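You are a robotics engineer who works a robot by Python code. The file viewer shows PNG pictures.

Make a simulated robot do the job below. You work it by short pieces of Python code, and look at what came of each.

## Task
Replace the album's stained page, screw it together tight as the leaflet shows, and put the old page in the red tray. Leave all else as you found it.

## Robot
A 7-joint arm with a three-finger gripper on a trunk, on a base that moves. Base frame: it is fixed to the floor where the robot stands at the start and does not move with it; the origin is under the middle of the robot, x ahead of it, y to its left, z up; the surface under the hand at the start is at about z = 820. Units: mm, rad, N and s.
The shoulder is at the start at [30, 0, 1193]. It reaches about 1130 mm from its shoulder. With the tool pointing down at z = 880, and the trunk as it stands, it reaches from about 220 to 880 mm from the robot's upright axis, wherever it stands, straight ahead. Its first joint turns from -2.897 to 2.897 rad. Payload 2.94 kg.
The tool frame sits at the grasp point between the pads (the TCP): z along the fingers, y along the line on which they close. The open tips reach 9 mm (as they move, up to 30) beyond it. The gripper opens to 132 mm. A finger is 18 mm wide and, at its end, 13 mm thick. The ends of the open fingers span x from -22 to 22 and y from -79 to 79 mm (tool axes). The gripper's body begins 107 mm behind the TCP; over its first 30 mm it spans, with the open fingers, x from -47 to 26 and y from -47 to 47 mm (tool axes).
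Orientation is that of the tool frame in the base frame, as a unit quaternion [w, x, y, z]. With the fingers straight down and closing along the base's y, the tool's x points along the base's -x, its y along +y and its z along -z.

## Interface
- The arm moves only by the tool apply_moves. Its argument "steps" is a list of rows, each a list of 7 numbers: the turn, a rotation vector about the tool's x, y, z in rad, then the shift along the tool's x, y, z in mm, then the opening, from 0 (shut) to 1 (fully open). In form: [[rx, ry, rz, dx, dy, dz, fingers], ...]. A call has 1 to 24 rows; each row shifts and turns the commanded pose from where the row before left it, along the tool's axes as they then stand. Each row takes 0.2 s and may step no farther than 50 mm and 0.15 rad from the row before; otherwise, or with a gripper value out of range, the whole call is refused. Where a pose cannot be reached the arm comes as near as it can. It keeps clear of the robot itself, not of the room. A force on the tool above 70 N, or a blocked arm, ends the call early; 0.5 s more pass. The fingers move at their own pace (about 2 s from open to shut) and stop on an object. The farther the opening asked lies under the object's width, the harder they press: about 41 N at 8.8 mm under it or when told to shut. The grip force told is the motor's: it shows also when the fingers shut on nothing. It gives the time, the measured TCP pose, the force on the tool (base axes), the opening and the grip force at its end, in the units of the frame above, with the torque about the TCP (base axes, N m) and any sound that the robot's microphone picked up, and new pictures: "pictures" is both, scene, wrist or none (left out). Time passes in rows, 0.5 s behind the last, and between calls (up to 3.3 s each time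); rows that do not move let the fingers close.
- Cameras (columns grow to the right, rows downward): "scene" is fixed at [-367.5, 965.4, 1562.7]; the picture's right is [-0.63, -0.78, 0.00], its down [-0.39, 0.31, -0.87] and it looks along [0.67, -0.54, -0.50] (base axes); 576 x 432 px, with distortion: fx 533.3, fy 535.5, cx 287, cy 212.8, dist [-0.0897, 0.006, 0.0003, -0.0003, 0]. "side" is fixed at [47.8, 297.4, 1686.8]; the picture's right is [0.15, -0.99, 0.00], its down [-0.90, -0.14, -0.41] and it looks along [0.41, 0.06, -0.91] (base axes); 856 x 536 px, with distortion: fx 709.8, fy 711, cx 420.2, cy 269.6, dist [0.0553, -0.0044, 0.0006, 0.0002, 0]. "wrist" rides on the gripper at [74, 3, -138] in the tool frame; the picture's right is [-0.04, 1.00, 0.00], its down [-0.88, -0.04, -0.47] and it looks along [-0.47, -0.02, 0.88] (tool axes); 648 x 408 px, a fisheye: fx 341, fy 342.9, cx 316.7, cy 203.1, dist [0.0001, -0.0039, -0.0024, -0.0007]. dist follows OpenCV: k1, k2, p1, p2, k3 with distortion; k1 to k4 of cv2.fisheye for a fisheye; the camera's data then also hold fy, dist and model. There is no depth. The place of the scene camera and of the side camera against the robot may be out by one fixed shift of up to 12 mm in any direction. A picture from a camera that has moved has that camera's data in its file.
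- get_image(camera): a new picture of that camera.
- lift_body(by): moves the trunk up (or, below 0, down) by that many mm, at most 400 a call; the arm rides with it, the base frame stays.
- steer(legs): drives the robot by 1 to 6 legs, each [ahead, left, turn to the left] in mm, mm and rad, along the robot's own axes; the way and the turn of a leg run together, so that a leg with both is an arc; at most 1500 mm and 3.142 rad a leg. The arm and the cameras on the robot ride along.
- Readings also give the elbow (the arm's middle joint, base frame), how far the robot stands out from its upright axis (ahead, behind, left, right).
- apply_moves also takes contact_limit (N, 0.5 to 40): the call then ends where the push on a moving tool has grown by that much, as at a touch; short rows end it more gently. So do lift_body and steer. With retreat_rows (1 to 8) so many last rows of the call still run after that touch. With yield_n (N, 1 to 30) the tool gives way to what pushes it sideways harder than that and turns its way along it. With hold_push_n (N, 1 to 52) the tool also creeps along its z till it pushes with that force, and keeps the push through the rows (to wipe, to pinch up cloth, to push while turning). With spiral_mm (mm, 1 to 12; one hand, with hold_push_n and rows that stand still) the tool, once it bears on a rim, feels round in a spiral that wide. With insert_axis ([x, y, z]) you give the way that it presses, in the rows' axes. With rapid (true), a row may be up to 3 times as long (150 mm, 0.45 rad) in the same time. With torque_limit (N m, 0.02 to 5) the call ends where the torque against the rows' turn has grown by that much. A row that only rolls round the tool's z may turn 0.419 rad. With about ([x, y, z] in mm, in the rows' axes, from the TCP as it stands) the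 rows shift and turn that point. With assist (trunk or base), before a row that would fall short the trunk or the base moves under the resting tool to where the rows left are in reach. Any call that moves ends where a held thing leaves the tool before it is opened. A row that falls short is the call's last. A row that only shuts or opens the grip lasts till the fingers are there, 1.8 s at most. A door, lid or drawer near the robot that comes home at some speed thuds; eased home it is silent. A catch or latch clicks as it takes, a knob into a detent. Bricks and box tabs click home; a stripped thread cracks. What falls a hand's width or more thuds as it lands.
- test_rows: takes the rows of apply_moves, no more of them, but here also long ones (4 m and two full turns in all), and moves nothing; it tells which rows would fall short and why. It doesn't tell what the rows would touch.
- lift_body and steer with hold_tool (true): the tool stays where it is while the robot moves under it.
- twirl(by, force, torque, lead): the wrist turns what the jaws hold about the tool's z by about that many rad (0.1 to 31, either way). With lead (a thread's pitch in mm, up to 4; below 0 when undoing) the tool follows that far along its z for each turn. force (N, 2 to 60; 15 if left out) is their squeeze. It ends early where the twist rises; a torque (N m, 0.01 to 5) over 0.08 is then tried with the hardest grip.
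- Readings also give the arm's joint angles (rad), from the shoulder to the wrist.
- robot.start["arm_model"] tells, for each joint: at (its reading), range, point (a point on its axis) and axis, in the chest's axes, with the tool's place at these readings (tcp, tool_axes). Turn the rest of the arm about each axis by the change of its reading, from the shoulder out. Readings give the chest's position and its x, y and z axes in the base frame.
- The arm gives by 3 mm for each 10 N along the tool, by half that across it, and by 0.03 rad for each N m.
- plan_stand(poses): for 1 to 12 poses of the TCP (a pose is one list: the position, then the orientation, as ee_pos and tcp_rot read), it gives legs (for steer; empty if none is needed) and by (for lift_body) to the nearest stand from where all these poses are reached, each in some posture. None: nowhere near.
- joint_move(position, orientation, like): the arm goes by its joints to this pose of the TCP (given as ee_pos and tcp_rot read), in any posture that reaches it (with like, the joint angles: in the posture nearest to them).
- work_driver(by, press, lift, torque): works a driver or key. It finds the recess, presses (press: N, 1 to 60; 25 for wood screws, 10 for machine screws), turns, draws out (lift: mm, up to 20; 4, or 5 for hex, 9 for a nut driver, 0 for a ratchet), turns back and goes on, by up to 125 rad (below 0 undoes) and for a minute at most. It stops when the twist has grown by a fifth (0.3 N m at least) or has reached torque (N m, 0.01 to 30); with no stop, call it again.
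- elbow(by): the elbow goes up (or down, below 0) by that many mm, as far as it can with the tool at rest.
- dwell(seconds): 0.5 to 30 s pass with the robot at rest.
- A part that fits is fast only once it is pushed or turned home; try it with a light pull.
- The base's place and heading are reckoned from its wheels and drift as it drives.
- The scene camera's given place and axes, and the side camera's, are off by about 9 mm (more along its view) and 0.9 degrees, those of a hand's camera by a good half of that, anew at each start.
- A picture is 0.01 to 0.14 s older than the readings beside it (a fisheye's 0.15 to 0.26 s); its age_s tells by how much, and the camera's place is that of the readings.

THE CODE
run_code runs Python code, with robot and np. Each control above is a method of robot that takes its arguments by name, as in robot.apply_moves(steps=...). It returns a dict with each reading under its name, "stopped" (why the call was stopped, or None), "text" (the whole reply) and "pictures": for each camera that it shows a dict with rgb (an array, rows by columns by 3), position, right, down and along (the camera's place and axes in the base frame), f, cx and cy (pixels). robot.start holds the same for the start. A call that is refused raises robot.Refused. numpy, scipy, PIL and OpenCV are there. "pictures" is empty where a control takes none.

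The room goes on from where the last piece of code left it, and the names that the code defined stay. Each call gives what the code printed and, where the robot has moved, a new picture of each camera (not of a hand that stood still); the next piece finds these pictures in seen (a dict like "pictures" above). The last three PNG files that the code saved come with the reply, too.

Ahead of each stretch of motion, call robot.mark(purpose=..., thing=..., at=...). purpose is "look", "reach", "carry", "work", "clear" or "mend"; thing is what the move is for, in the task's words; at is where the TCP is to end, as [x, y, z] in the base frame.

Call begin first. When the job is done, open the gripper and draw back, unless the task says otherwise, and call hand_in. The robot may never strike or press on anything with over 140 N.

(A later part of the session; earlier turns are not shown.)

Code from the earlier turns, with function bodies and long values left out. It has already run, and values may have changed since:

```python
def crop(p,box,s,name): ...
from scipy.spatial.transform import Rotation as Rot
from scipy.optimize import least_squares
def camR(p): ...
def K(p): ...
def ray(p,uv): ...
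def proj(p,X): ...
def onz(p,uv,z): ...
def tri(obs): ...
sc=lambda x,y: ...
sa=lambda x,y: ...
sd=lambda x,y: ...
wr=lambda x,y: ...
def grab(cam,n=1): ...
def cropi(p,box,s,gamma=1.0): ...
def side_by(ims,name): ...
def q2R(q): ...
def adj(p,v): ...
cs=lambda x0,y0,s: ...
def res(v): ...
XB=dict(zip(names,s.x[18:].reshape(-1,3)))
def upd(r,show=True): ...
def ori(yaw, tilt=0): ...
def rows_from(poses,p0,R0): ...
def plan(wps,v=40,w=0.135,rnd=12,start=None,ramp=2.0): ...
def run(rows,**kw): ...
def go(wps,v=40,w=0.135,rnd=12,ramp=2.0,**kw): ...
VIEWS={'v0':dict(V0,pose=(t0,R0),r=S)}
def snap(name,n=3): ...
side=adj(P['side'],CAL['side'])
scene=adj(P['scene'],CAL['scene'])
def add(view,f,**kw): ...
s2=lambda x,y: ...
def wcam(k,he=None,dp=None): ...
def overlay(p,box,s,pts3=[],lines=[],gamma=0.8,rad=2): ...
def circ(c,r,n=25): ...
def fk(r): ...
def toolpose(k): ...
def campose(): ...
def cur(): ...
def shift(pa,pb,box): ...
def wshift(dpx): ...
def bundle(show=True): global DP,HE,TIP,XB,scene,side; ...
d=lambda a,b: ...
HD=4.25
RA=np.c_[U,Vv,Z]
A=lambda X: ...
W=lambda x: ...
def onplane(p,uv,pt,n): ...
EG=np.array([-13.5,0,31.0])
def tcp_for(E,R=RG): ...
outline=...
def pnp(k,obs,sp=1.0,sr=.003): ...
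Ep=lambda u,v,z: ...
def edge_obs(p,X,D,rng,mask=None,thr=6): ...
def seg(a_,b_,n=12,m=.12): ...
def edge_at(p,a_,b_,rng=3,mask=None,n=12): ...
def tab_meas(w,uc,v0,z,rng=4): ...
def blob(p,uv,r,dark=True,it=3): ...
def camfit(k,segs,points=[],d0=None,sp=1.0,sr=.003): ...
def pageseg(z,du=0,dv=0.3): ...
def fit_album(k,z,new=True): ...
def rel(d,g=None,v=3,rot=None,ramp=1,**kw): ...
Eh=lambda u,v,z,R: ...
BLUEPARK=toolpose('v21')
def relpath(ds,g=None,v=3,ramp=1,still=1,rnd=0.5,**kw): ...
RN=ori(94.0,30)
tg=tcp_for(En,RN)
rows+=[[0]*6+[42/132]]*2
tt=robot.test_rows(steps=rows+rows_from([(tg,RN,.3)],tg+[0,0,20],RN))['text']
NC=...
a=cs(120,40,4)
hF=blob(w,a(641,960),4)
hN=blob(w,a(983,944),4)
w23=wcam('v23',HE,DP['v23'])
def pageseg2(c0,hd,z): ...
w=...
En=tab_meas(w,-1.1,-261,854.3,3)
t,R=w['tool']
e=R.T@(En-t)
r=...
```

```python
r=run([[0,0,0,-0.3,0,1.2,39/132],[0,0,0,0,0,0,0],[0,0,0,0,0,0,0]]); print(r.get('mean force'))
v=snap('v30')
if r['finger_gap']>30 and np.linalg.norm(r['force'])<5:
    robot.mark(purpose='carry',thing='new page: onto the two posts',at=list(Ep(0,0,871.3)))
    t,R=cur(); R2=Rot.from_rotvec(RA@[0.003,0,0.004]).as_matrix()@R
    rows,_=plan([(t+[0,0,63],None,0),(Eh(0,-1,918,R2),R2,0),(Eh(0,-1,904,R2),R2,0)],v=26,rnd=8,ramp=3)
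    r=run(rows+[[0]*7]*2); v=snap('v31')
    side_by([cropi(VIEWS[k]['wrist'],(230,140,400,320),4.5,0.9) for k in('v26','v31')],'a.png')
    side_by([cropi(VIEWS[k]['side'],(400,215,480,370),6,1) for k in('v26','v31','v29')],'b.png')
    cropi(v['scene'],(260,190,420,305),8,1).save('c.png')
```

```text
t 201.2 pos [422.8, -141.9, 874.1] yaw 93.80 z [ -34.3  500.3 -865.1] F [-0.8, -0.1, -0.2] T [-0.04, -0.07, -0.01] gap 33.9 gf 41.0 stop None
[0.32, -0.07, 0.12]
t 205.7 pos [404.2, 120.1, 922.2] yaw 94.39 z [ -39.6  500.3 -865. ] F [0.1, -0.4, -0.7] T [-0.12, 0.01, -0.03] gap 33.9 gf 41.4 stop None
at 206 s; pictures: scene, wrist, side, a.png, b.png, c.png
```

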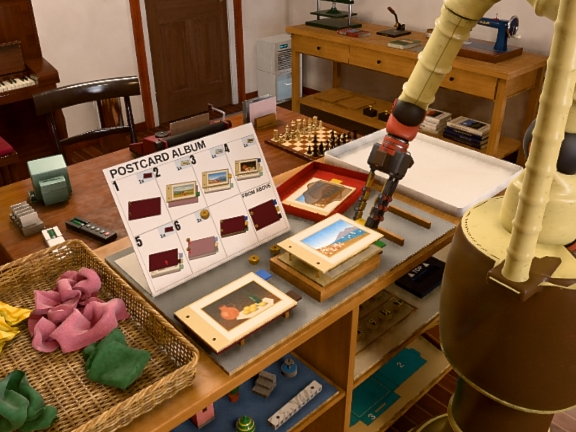

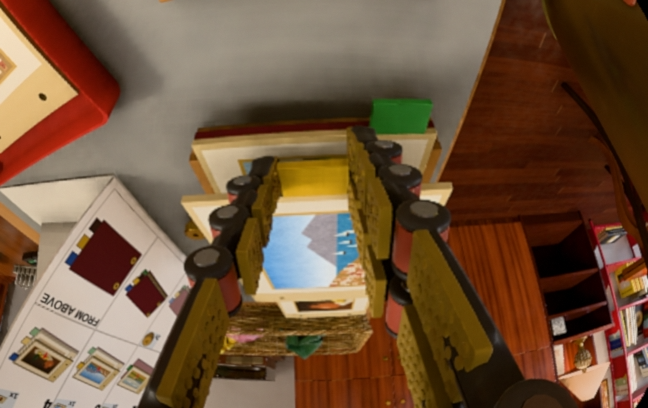

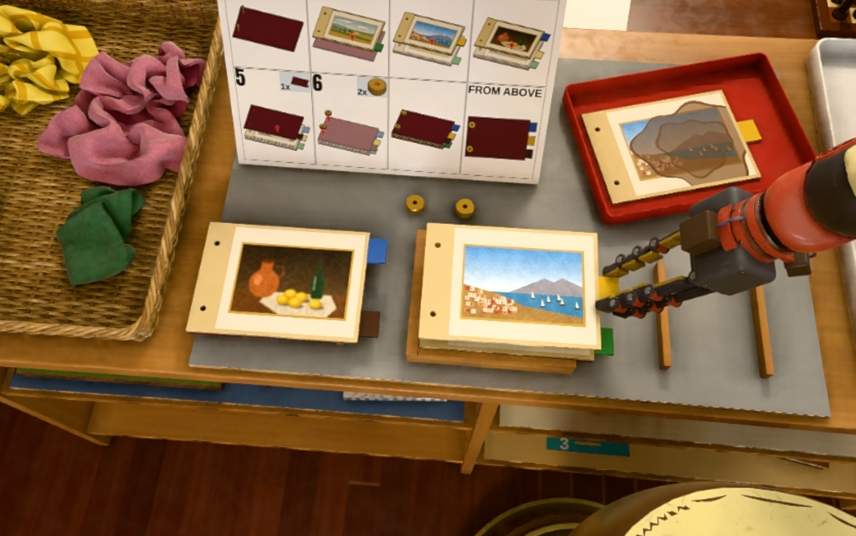

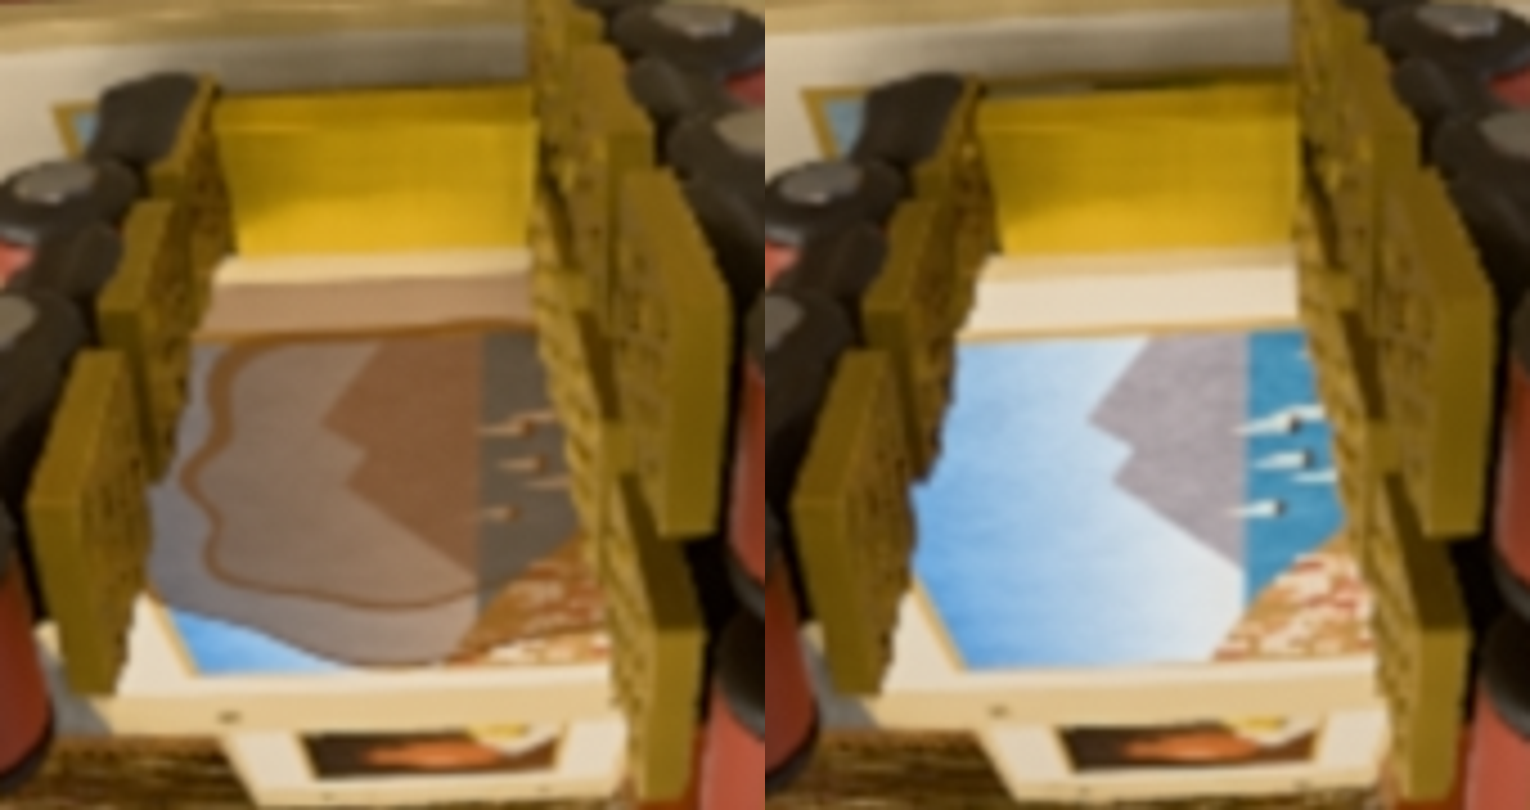

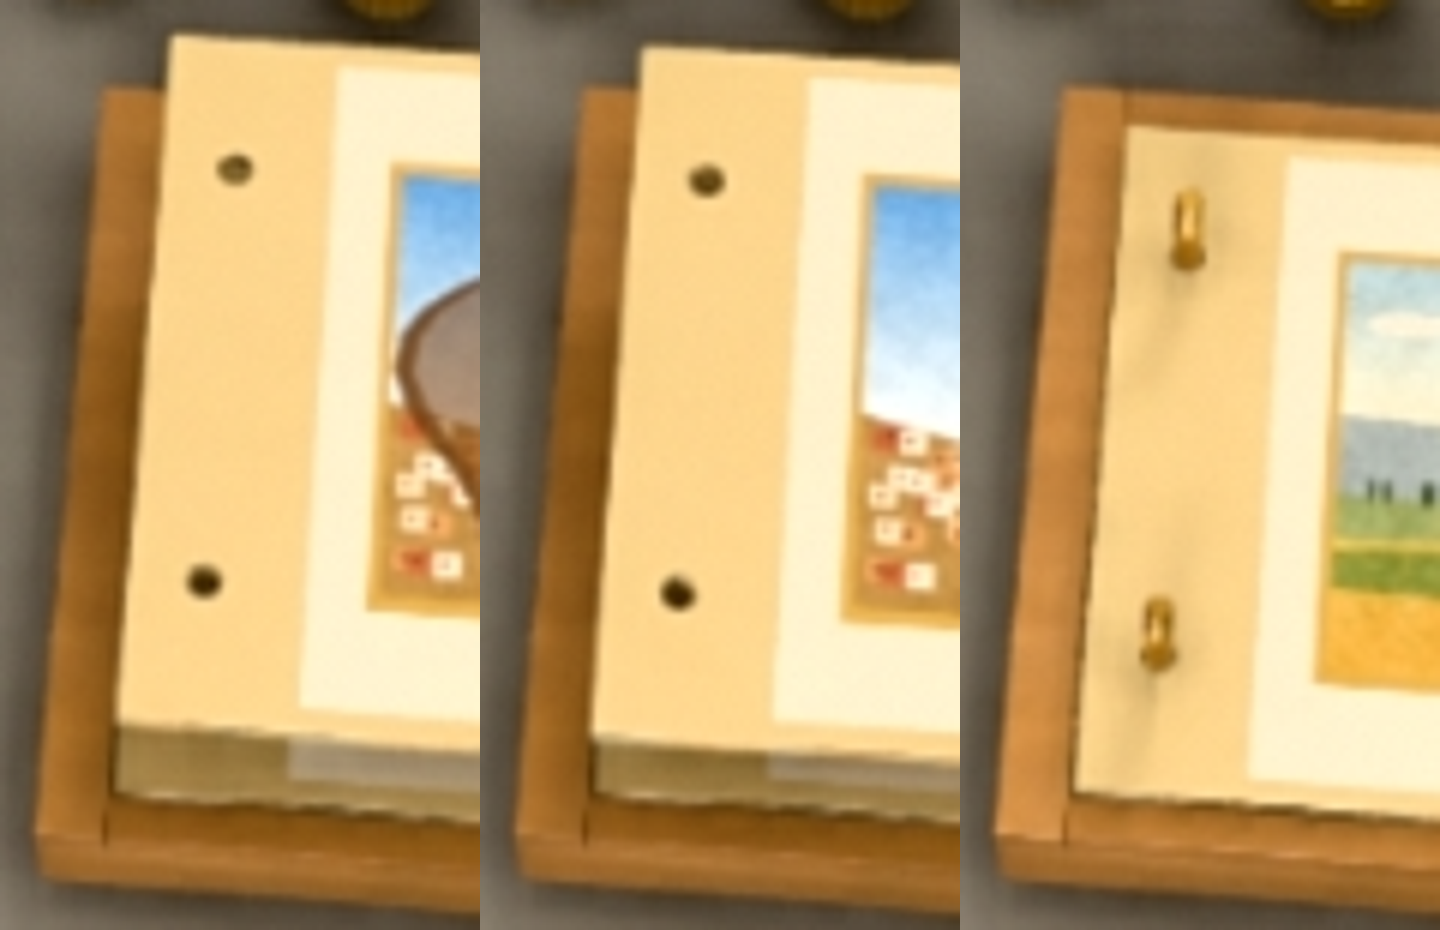

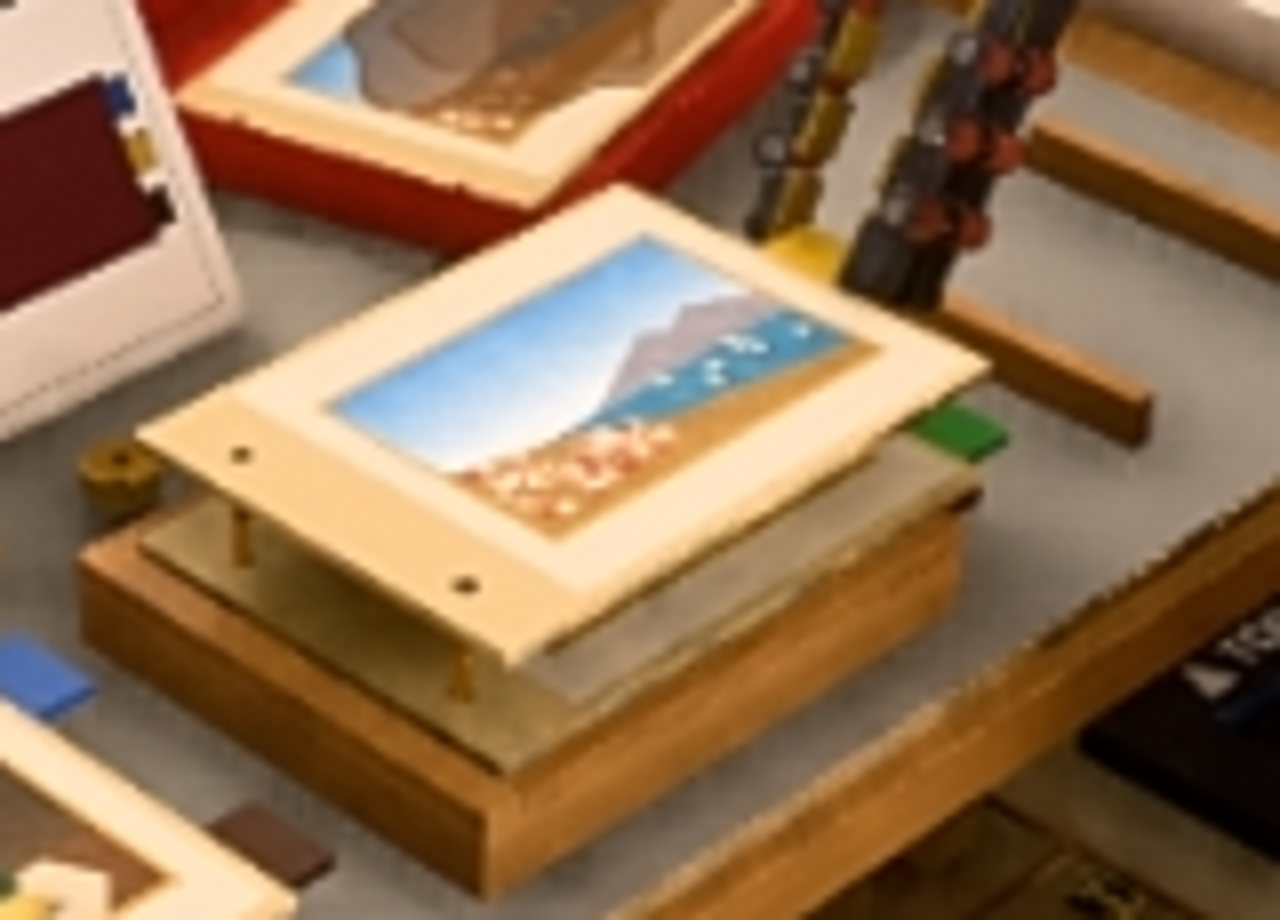

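```python
def fc(k,c): return dict(side if c=='side' else scene,rgb=VIEWS[k][c]['rgb'])
# page frame: origin midway between the holes
def pageT(x): return Rot.from_rotvec(x[3:]).as_matrix(),x[:3]
def PX(x,X): Rr,tt=pageT(x); return W(np.atleast_2d(X)@Rr.T+tt)
LS,LT,WH=14.9,-194.5,74.4
def model(kind,cam):
    s=[seg((WH,LS,0),(WH,LT,0),30,.03),seg((WH,LS,0),(-WH,LS,0),24,.04),seg((WH,LT,0),(-WH,LT,0),24,.04),seg((-WH,LS,0),(-WH,LT,0),30,.03)]
    if cam=='side': s=s[:3]
    return np.concatenate([a[0] for a in s]),np.concatenate([a[1] for a in s])
HL=np.array([[44.85,0,0],[-44.85,0,0]])
def pagefit(k,x0,holes=True,kind='page',pr=True):
    x=np.array(x0,float); C={c:fc(k,c) for c in('side','scene')}; hb={}
    if holes:
        for c in C: hb[c]=np.array([blob(C[c],proj(C[c],PX(x,h)),4.5 if c=='side' else 3) for h in HL])
        x=least_squares(lambda y:np.r_[np.ravel([(proj(C[c],PX(y,HL))-hb[c])/.2 for c in C]),(y-x)[3:]/.005],x).x
    for rng in(2,1.2,1):
        ob={}
        for c in C:
            X,D=model(kind,c); q,n,ok,_=edge_obs(C[c],PX(x,X),D@pageT(x)[0].T@RA.T,rng); ob[c]=(X[ok],q[ok],n[ok])
        def f(y):
            r=[((proj(C[c],PX(y,X))-q)*n).sum(1)/.5 for c,(X,q,n) in ob.items()]
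            r+=[np.ravel(proj(C[c],PX(y,HL))-hb[c])/(.15 if c=='side' else .25) for c in hb]
            return np.r_[np.concatenate(r),y[3:]/.03]
        x=least_squares(f,x,loss='cauchy',x_scale=[1,1,1,.005,.005,.005]).x
    if pr:
        print(k,'holes mid',x[:3],'rot',x[3:]*1000,end=' ')
        if holes: print('tri',[A(tri([(C[c],hb[c][i]) for c in C])[0]) for i in(0,1)],end='')
        print()
    return x
for k,z in[('v15',876.3),('v18',876.3),('v23',871.3),('v25',871.3),('v29',866.3)]: pagefit(k,[0,194.7,z,0,0,0],False)
for k,z in[('v19',903),('v26',903),('v31',902)]: x=pagefit(k,[0,194.7,z,0,0,0])
# posts as seen directly
C={c:fc('v29',c) for c in('side','scene')}
side_by([overlay(C['side'],(425,240,450,265),16,[W([44.8,194.8,893.2]),W([44.8,194.8,866.3])],gamma=1),overlay(C['side'],(420,308,445,333),16,[W([-44.9,194.9,893.2]),W([-44.9,194.9,866.3])],gamma=1),
 overlay(C['scene'],(280,243,300,268),16,[W([44.8,194.8,893.2]),W([44.8,194.8,866.3])],gamma=1),overlay(C['scene'],(307,259,327,284),16,[W([-44.9,194.9,893.2]),W([-44.9,194.9,866.3])],gamma=1)],'a.png')
cropi(VIEWS['v21']['wrist'],(170,0,648,150),3.2,1).save('b.png')
```

```text
v15 holes mid [ -0.09 194.72 875.47] rot [ 3.5  -5.69 -0.03] 
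v18 holes mid [ -0.09 194.59 875.48] rot [ 2.56 -5.27  1.8 ] 
v23 holes mid [ -0.15 194.63 870.47] rot [ 1.4  -5.78 -0.33] 
v25 holes mid [ -0.18 194.63 870.49] rot [ 1.69 -6.07  0.44] 
v29 holes mid [ -0.42 194.42 865.69] rot [ 4.47 -6.72  2.25] 
v19 holes mid [ -0.98 194.21 903.8 ] rot [  7.82 -26.73   2.94] tri [array([ 43.61, 194.04, 905.22]), array([-45.5 , 194.15, 904.02])]
v26 holes mid [  0.75 193.81 903.91] rot [  6.06 -22.42   3.01] tri [array([ 45.82, 193.76, 904.34]), array([-43.96, 193.84, 904.94])]
v31 holes mid [ -1.31 195.15 902.79] rot [ -0.08 -18.09   7.64] tri [array([ 43.59, 195.18, 903.3 ]), array([-46.21, 194.86, 903.68])]
at 206 s; pictures: a.png, b.png
```

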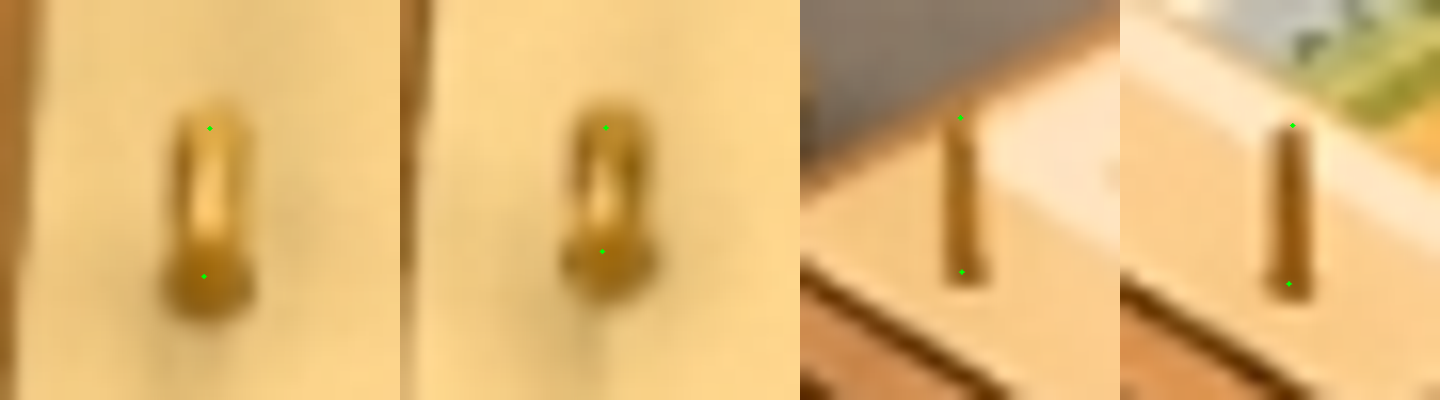

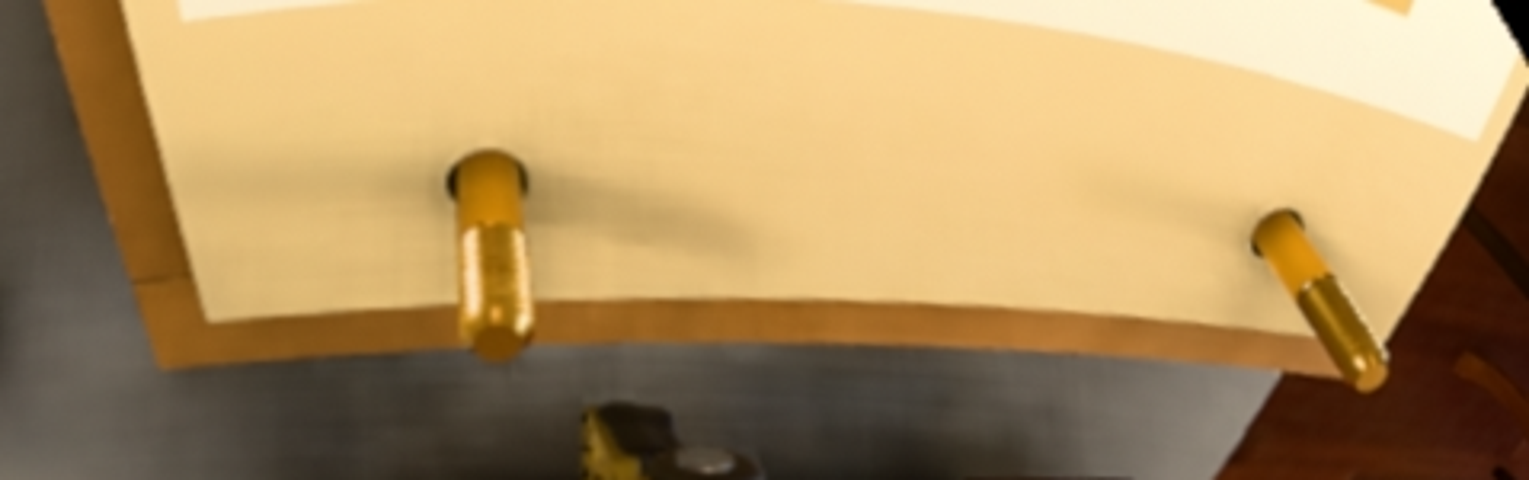

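```python
def rel(d,g=None,v=3,rot=None,ramp=1,still=2,**kw):
    t,R=cur(); R2=R if rot is None else Rot.from_rotvec(RA@np.array(rot)).as_matrix()@R
    E=t+R@EG+RA@np.array(d,float)
    rows,_=plan([(E-R2@EG,R2,g)],v=v,start=(t,R),ramp=ramp); r=run(rows+[[0]*6+[rows[-1][6]]]*still,**kw)
    if r.get('mean force') is not None: print('mean F',r['mean force'])
    return r
def model(kind,cam):
    s=[seg((WH,LS,0),(WH,LT,0),30,.03),seg((WH,LS,0),(-WH,LS,0),24,.04),seg((WH,LT,0),(-WH,LT,0),24,.04)]
    return np.concatenate([a[0] for a in s]),np.concatenate([a[1] for a in s])
r=rel([0.1,-0.4,-3.5],rot=[0,0,-0.0055],v=2)
v=snap('v32'); x=pagefit('v32',[0,194.7,899.5,0,0,0]); pagefit('v31',[0,194.7,902,0,0,0]); pagefit('v25',[0,194.7,871,0,0,0],False)
side_by([cropi(VIEWS[k]['side'],(400,215,480,370),6,1) for k in('v32','v29')]+[cropi(v['scene'],(265,230,345,305),8,1)],'b.png')
```

```text
t 206.8 pos [402.9, 120.7, 919.6] yaw 93.99 z [ -32.7  503.  -863.7] F [0.4, 0.8, -2.4] T [-0.15, -0.01, 0.03] gap 33.9 gf 40.7 stop None
mean F [-0.39, -0.21, -0.73]
v32 holes mid [  0.79 194.82 900.35] rot [  1.13 -12.61  -1.66] tri [array([ 45.11, 194.56, 901.5 ]), array([-44.18, 194.81, 900.32])]
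v31 holes mid [ -1.1  195.19 903.16] rot [-0.22 -8.68  7.37] tri [array([ 43.59, 195.18, 903.3 ]), array([-46.21, 194.86, 903.68])]
v25 holes mid [  0.09 194.66 870.54] rot [ 0.93 -0.41 -0.08]
at 207 s; pictures: scene, wrist, side, b.png
```

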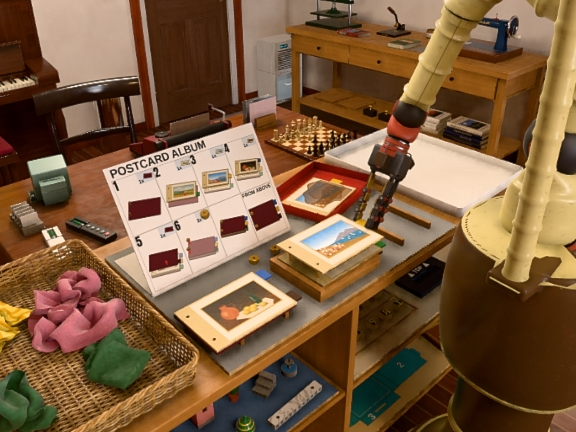

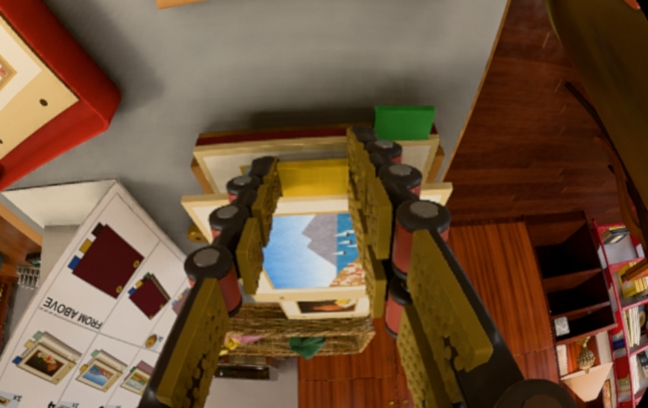

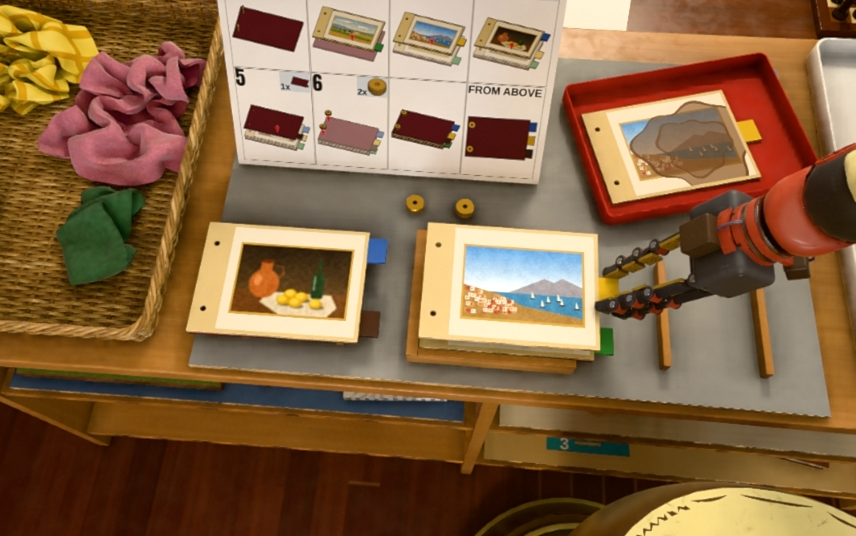

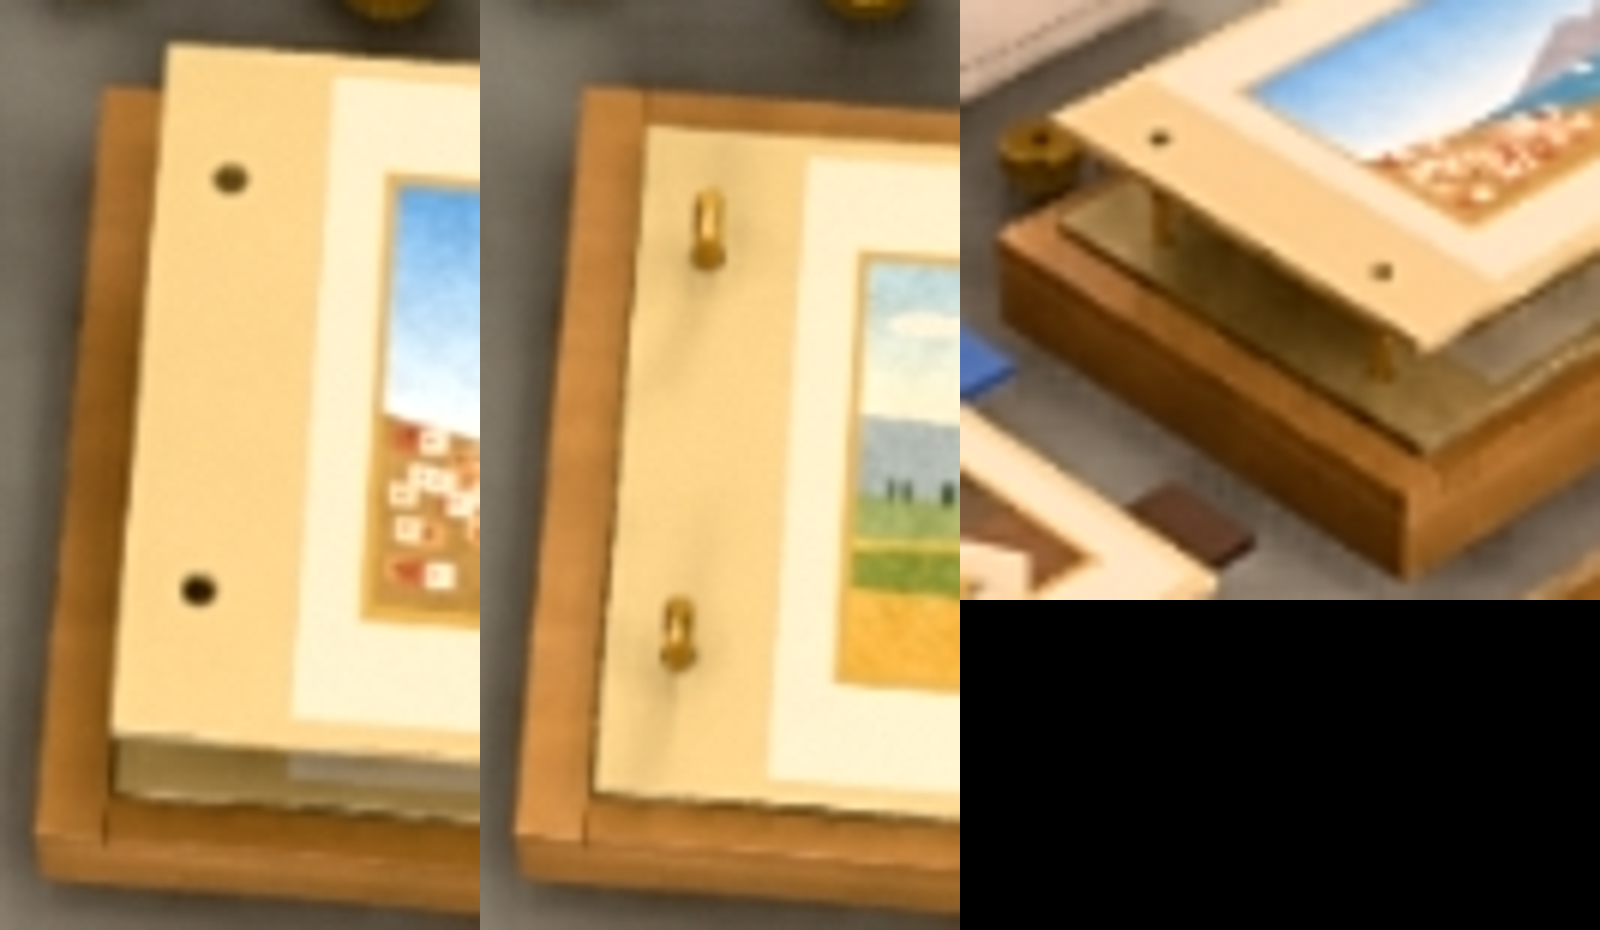

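```python
r=relpath([[-0.4,0,-1.5],[-0.4,0,-6.5]],g=0,v=1.5,still=2,contact_limit=3); print(r.get('mean force'))
v=snap('v33'); x=pagefit('v33',[0,194.7,894.5,0,0,0],False)
side_by([cropi(VIEWS[k]['side'],(400,215,480,370),6,1) for k in('v33',)]+[cropi(v['scene'],(265,230,345,305),10,1)],'b.png')
```

```text
t 208.6 pos [403.0, 121.1, 913.5] yaw 93.99 z [ -32.7  503.  -863.7] F [-0.5, 0.0, -1.4] T [-0.15, -0.01, -0.04] gap 33.9 gf 41.2 stop None
[0.38, -0.29, -0.93]
v33 holes mid [  0.74 195.47 894.42] rot [-0.05 -8.05 -2.25]
at 209 s; pictures: scene, wrist, side, b.png
```

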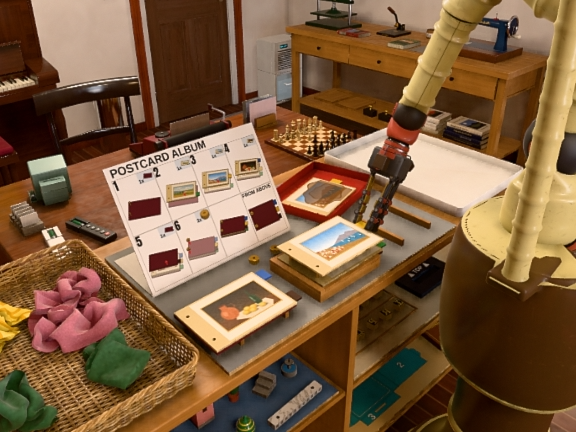

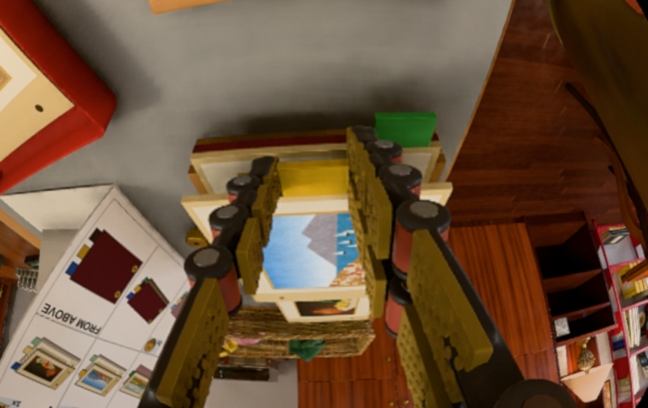

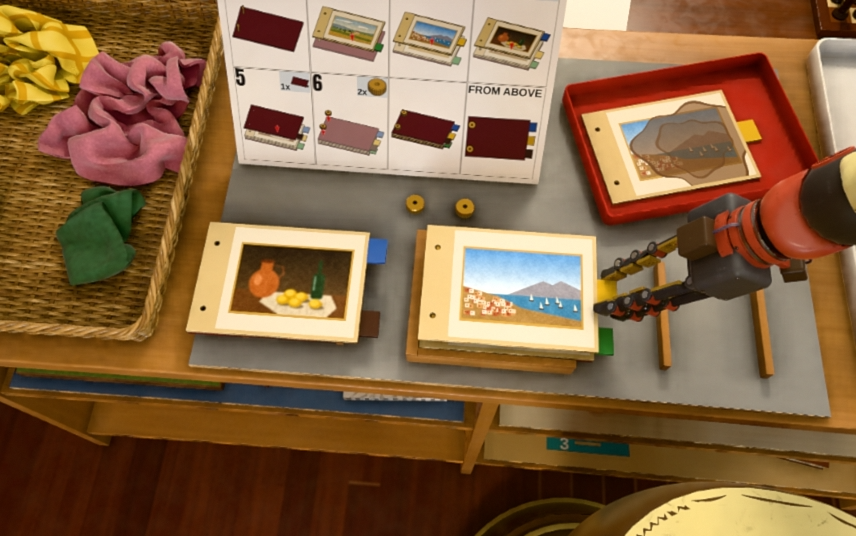

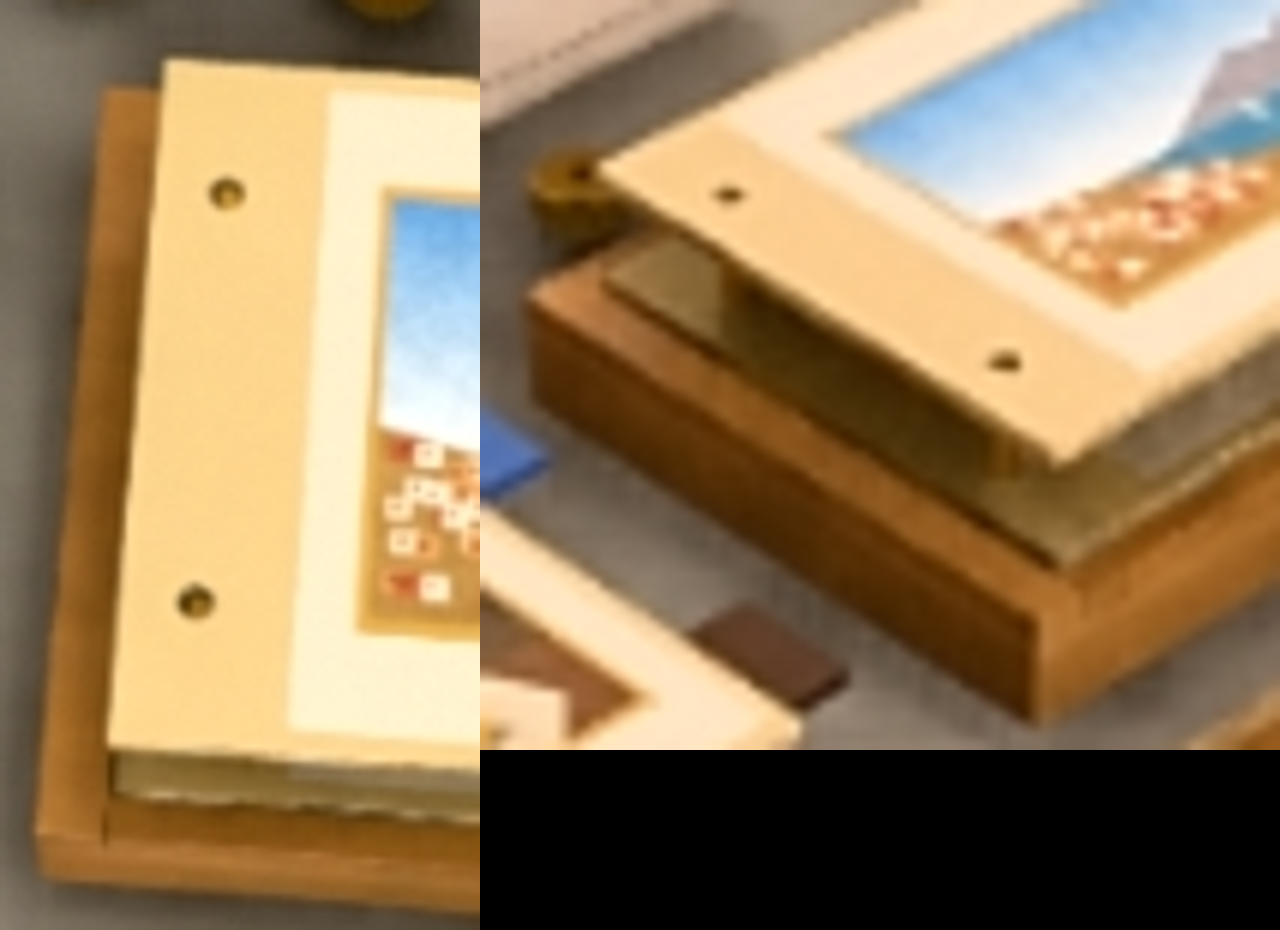

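```python
r=relpath([[-0.2,-0.5,-3],[-0.2,-0.6,-24.2]],g=0,v=3,ramp=1.5,still=2,contact_limit=3.5); print(r.get('mean force'))
v=snap('v34'); x=pagefit('v34',[0,194.7,871,0,0,0],False)
side_by([cropi(VIEWS[k]['side'],(400,215,480,370),6,1) for k in('v34',)]+[cropi(v['scene'],(265,215,395,305),8,1)],'b.png')
```

```text
t 211.2 pos [404.4, 120.7, 890.6] yaw 93.70 z [ -32.7  504.3 -862.9] F [0.2, -0.1, 0.3] T [-0.08, 0.05, 0.02] gap 33.9 gf 40.9 stop None
[0.18, 0.31, 0.35]
v34 holes mid [  0.28 194.47 870.86] rot [ 3.51 -6.24 -2.03]
at 211 s; pictures: scene, wrist, side, b.png
```

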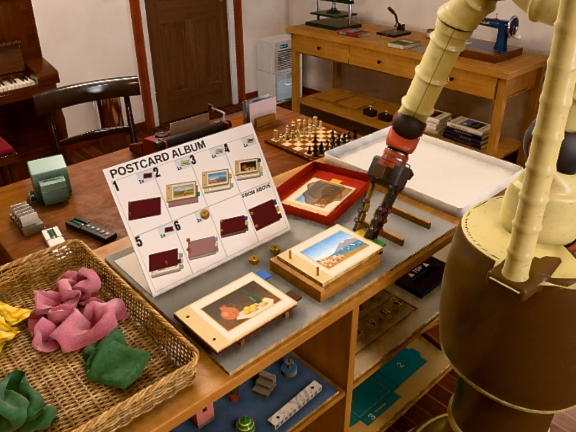

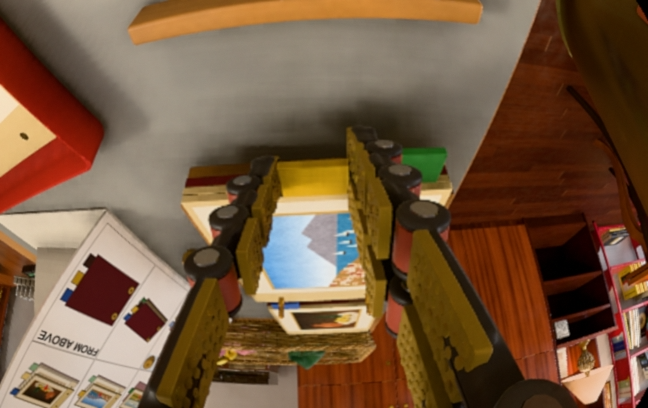

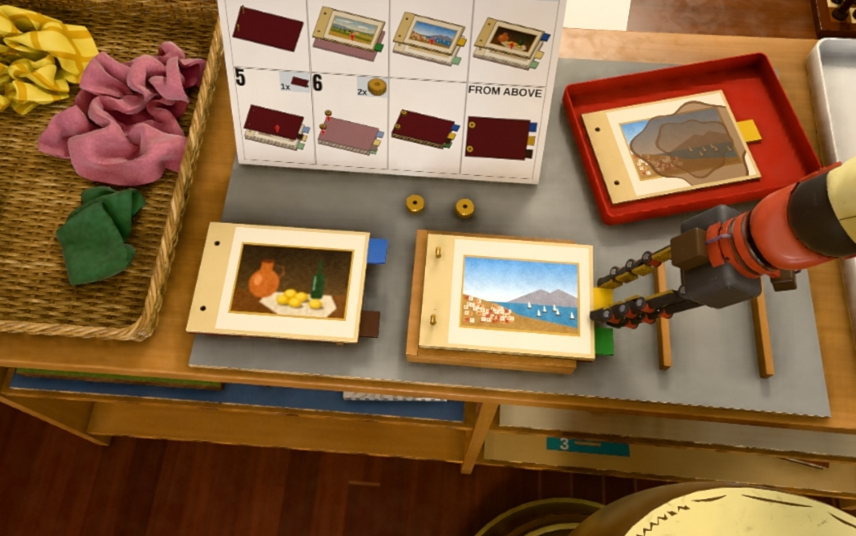

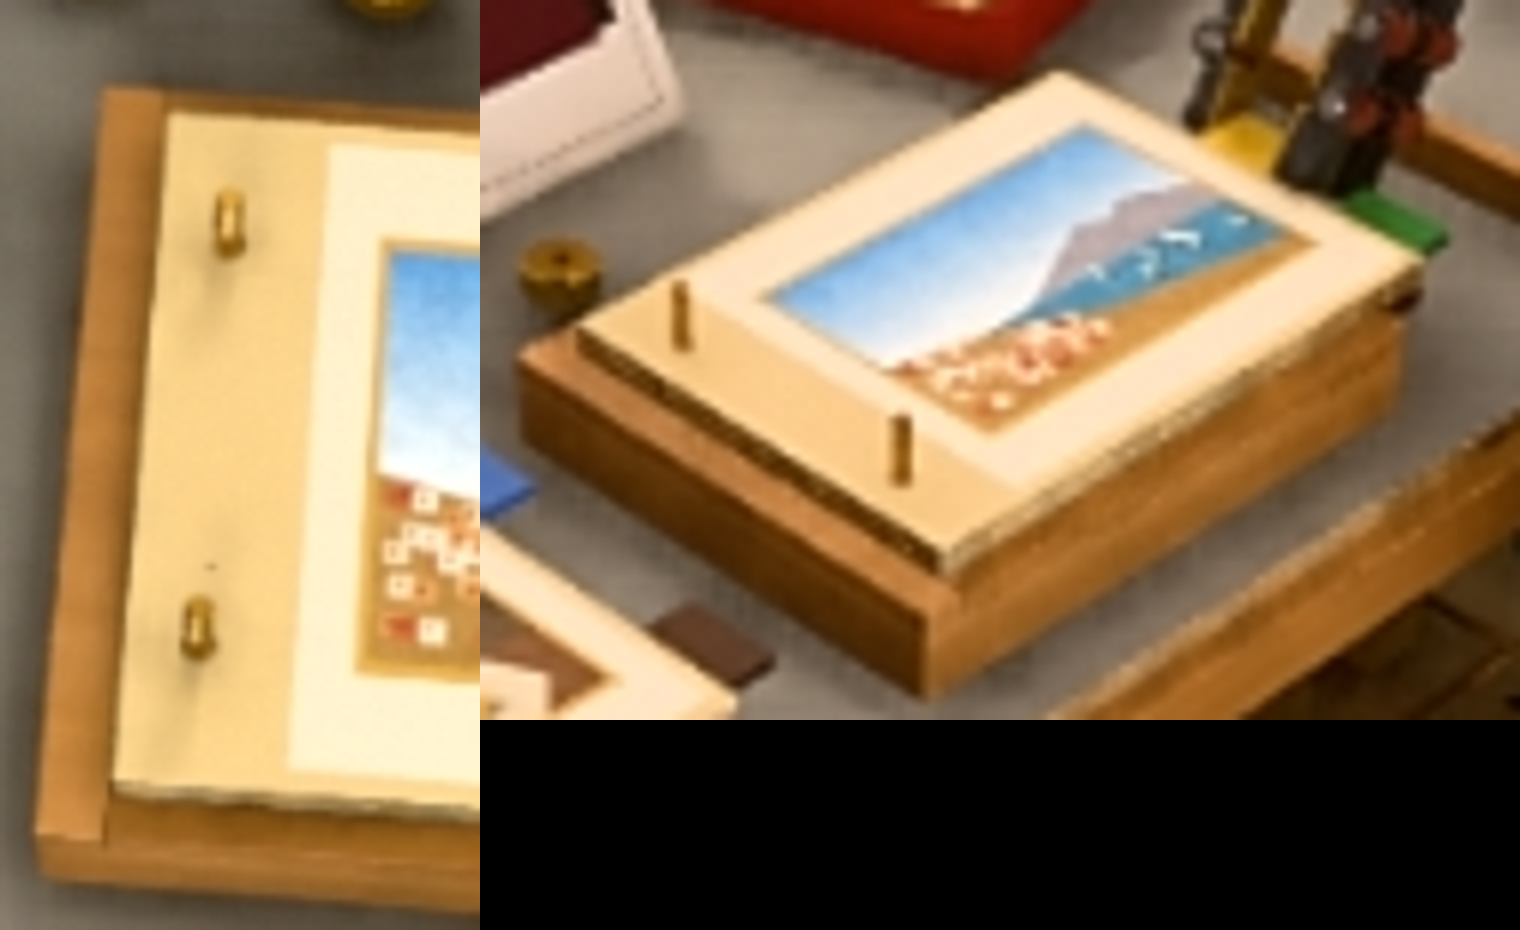

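```python
xb=pagefit('v34',[0,479,861,0,0,0]); Eb=PX(xb,[49.6,-195.3,0])[0]; print(A(Eb), A(BLUEPARK[0]+BLUEPARK[1]@EG))
robot.mark(purpose='clear',thing='new page in the album',at=list(Ep(0,0,925)))
run([[0,0,0,0,0,0,37.8/132]])
t,R=cur(); hb=HD+np.degrees(xb[5]); RB=ori(90+hb,30); Eb[2]=861.6; tg=tcp_for(Eb,RB)
robot.mark(purpose='reach',thing='blue-tab page on the rails',at=list(tg))
rows,_=plan([(t+[0,0,22],None,None),(t+[0,0,56],None,40/132),(tg+[0,0,66],RB,None),(tg+[0,0,14],RB,None)],v=36,rnd=8,ramp=3)
r=run(rows+[[0]*6+[40/132]]*2); v=snap('v35')
def fit_parked(k,x,z,d0=None):
    c0=A(PX(x,[0,-194.5,0])[0])[:2]; w=wcam(k,HE,d0)
    return camfit(k,pageseg2(c0,HD+np.degrees(x[5]),z),d0=d0,sp=1.5,sr=.004)
w=fit_parked('v35',xb,861.6); Eb2=tab_meas(w,A(Eb)[0],A(Eb)[1],861.6)
overlay(w,(200,10,560,320),4,[],[PX(np.r_[xb[:2],861.6,0,0,xb[5]],outline(49.6,16.8)-[0,194.5,0])],gamma=.9).save('a.png')
pagefit('v35',[0,194.7,871,0,0,0],False); print(w['tool'][0]-fk(v['r'])[0])
```

```text
v34 holes mid [  0.38 479.42 862.03] rot [ 1.62 -4.47  4.16] tri [array([ 44.98, 479.45, 862.41]), array([-44.99, 478.95, 862.29])]
[ 50.79 284.33 861.94] [ 50.75 285.32 861.12]
t 212.0 pos [404.9, 120.6, 890.4] yaw 93.90 z [ -36.1  504.1 -862.9] F [-0.4, 0.0, 1.2] T [0.01, -0.02, 0.0] gap 38.0 gf 0.0 stop None
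t 215.5 pos [431.1, 404.9, 893.8] yaw 94.44 z [ -38.5  498.8 -865.9] F [0.2, -0.3, -0.7] T [0.02, 0.03, 0.02] gap 40.6 gf 0.0 stop None
camfit v35 [0.44 1.57 0.46] [3.24 2.52 2.97] n 62 mad 0.14447507789203007
tab edges u 67.5 34.0 v 284.9 E in tool [-8.31 -1.96 42.57] hand E [ 48.81 283.61 874.22] rot err [2.01 3.54 6.22]
v35 holes mid [  0.27 194.42 870.49] rot [ 4.04 -3.84 -0.31] 
[ 2.77  4.69 -3.91]
at 216 s; pictures: scene, wrist, side, a.png
```

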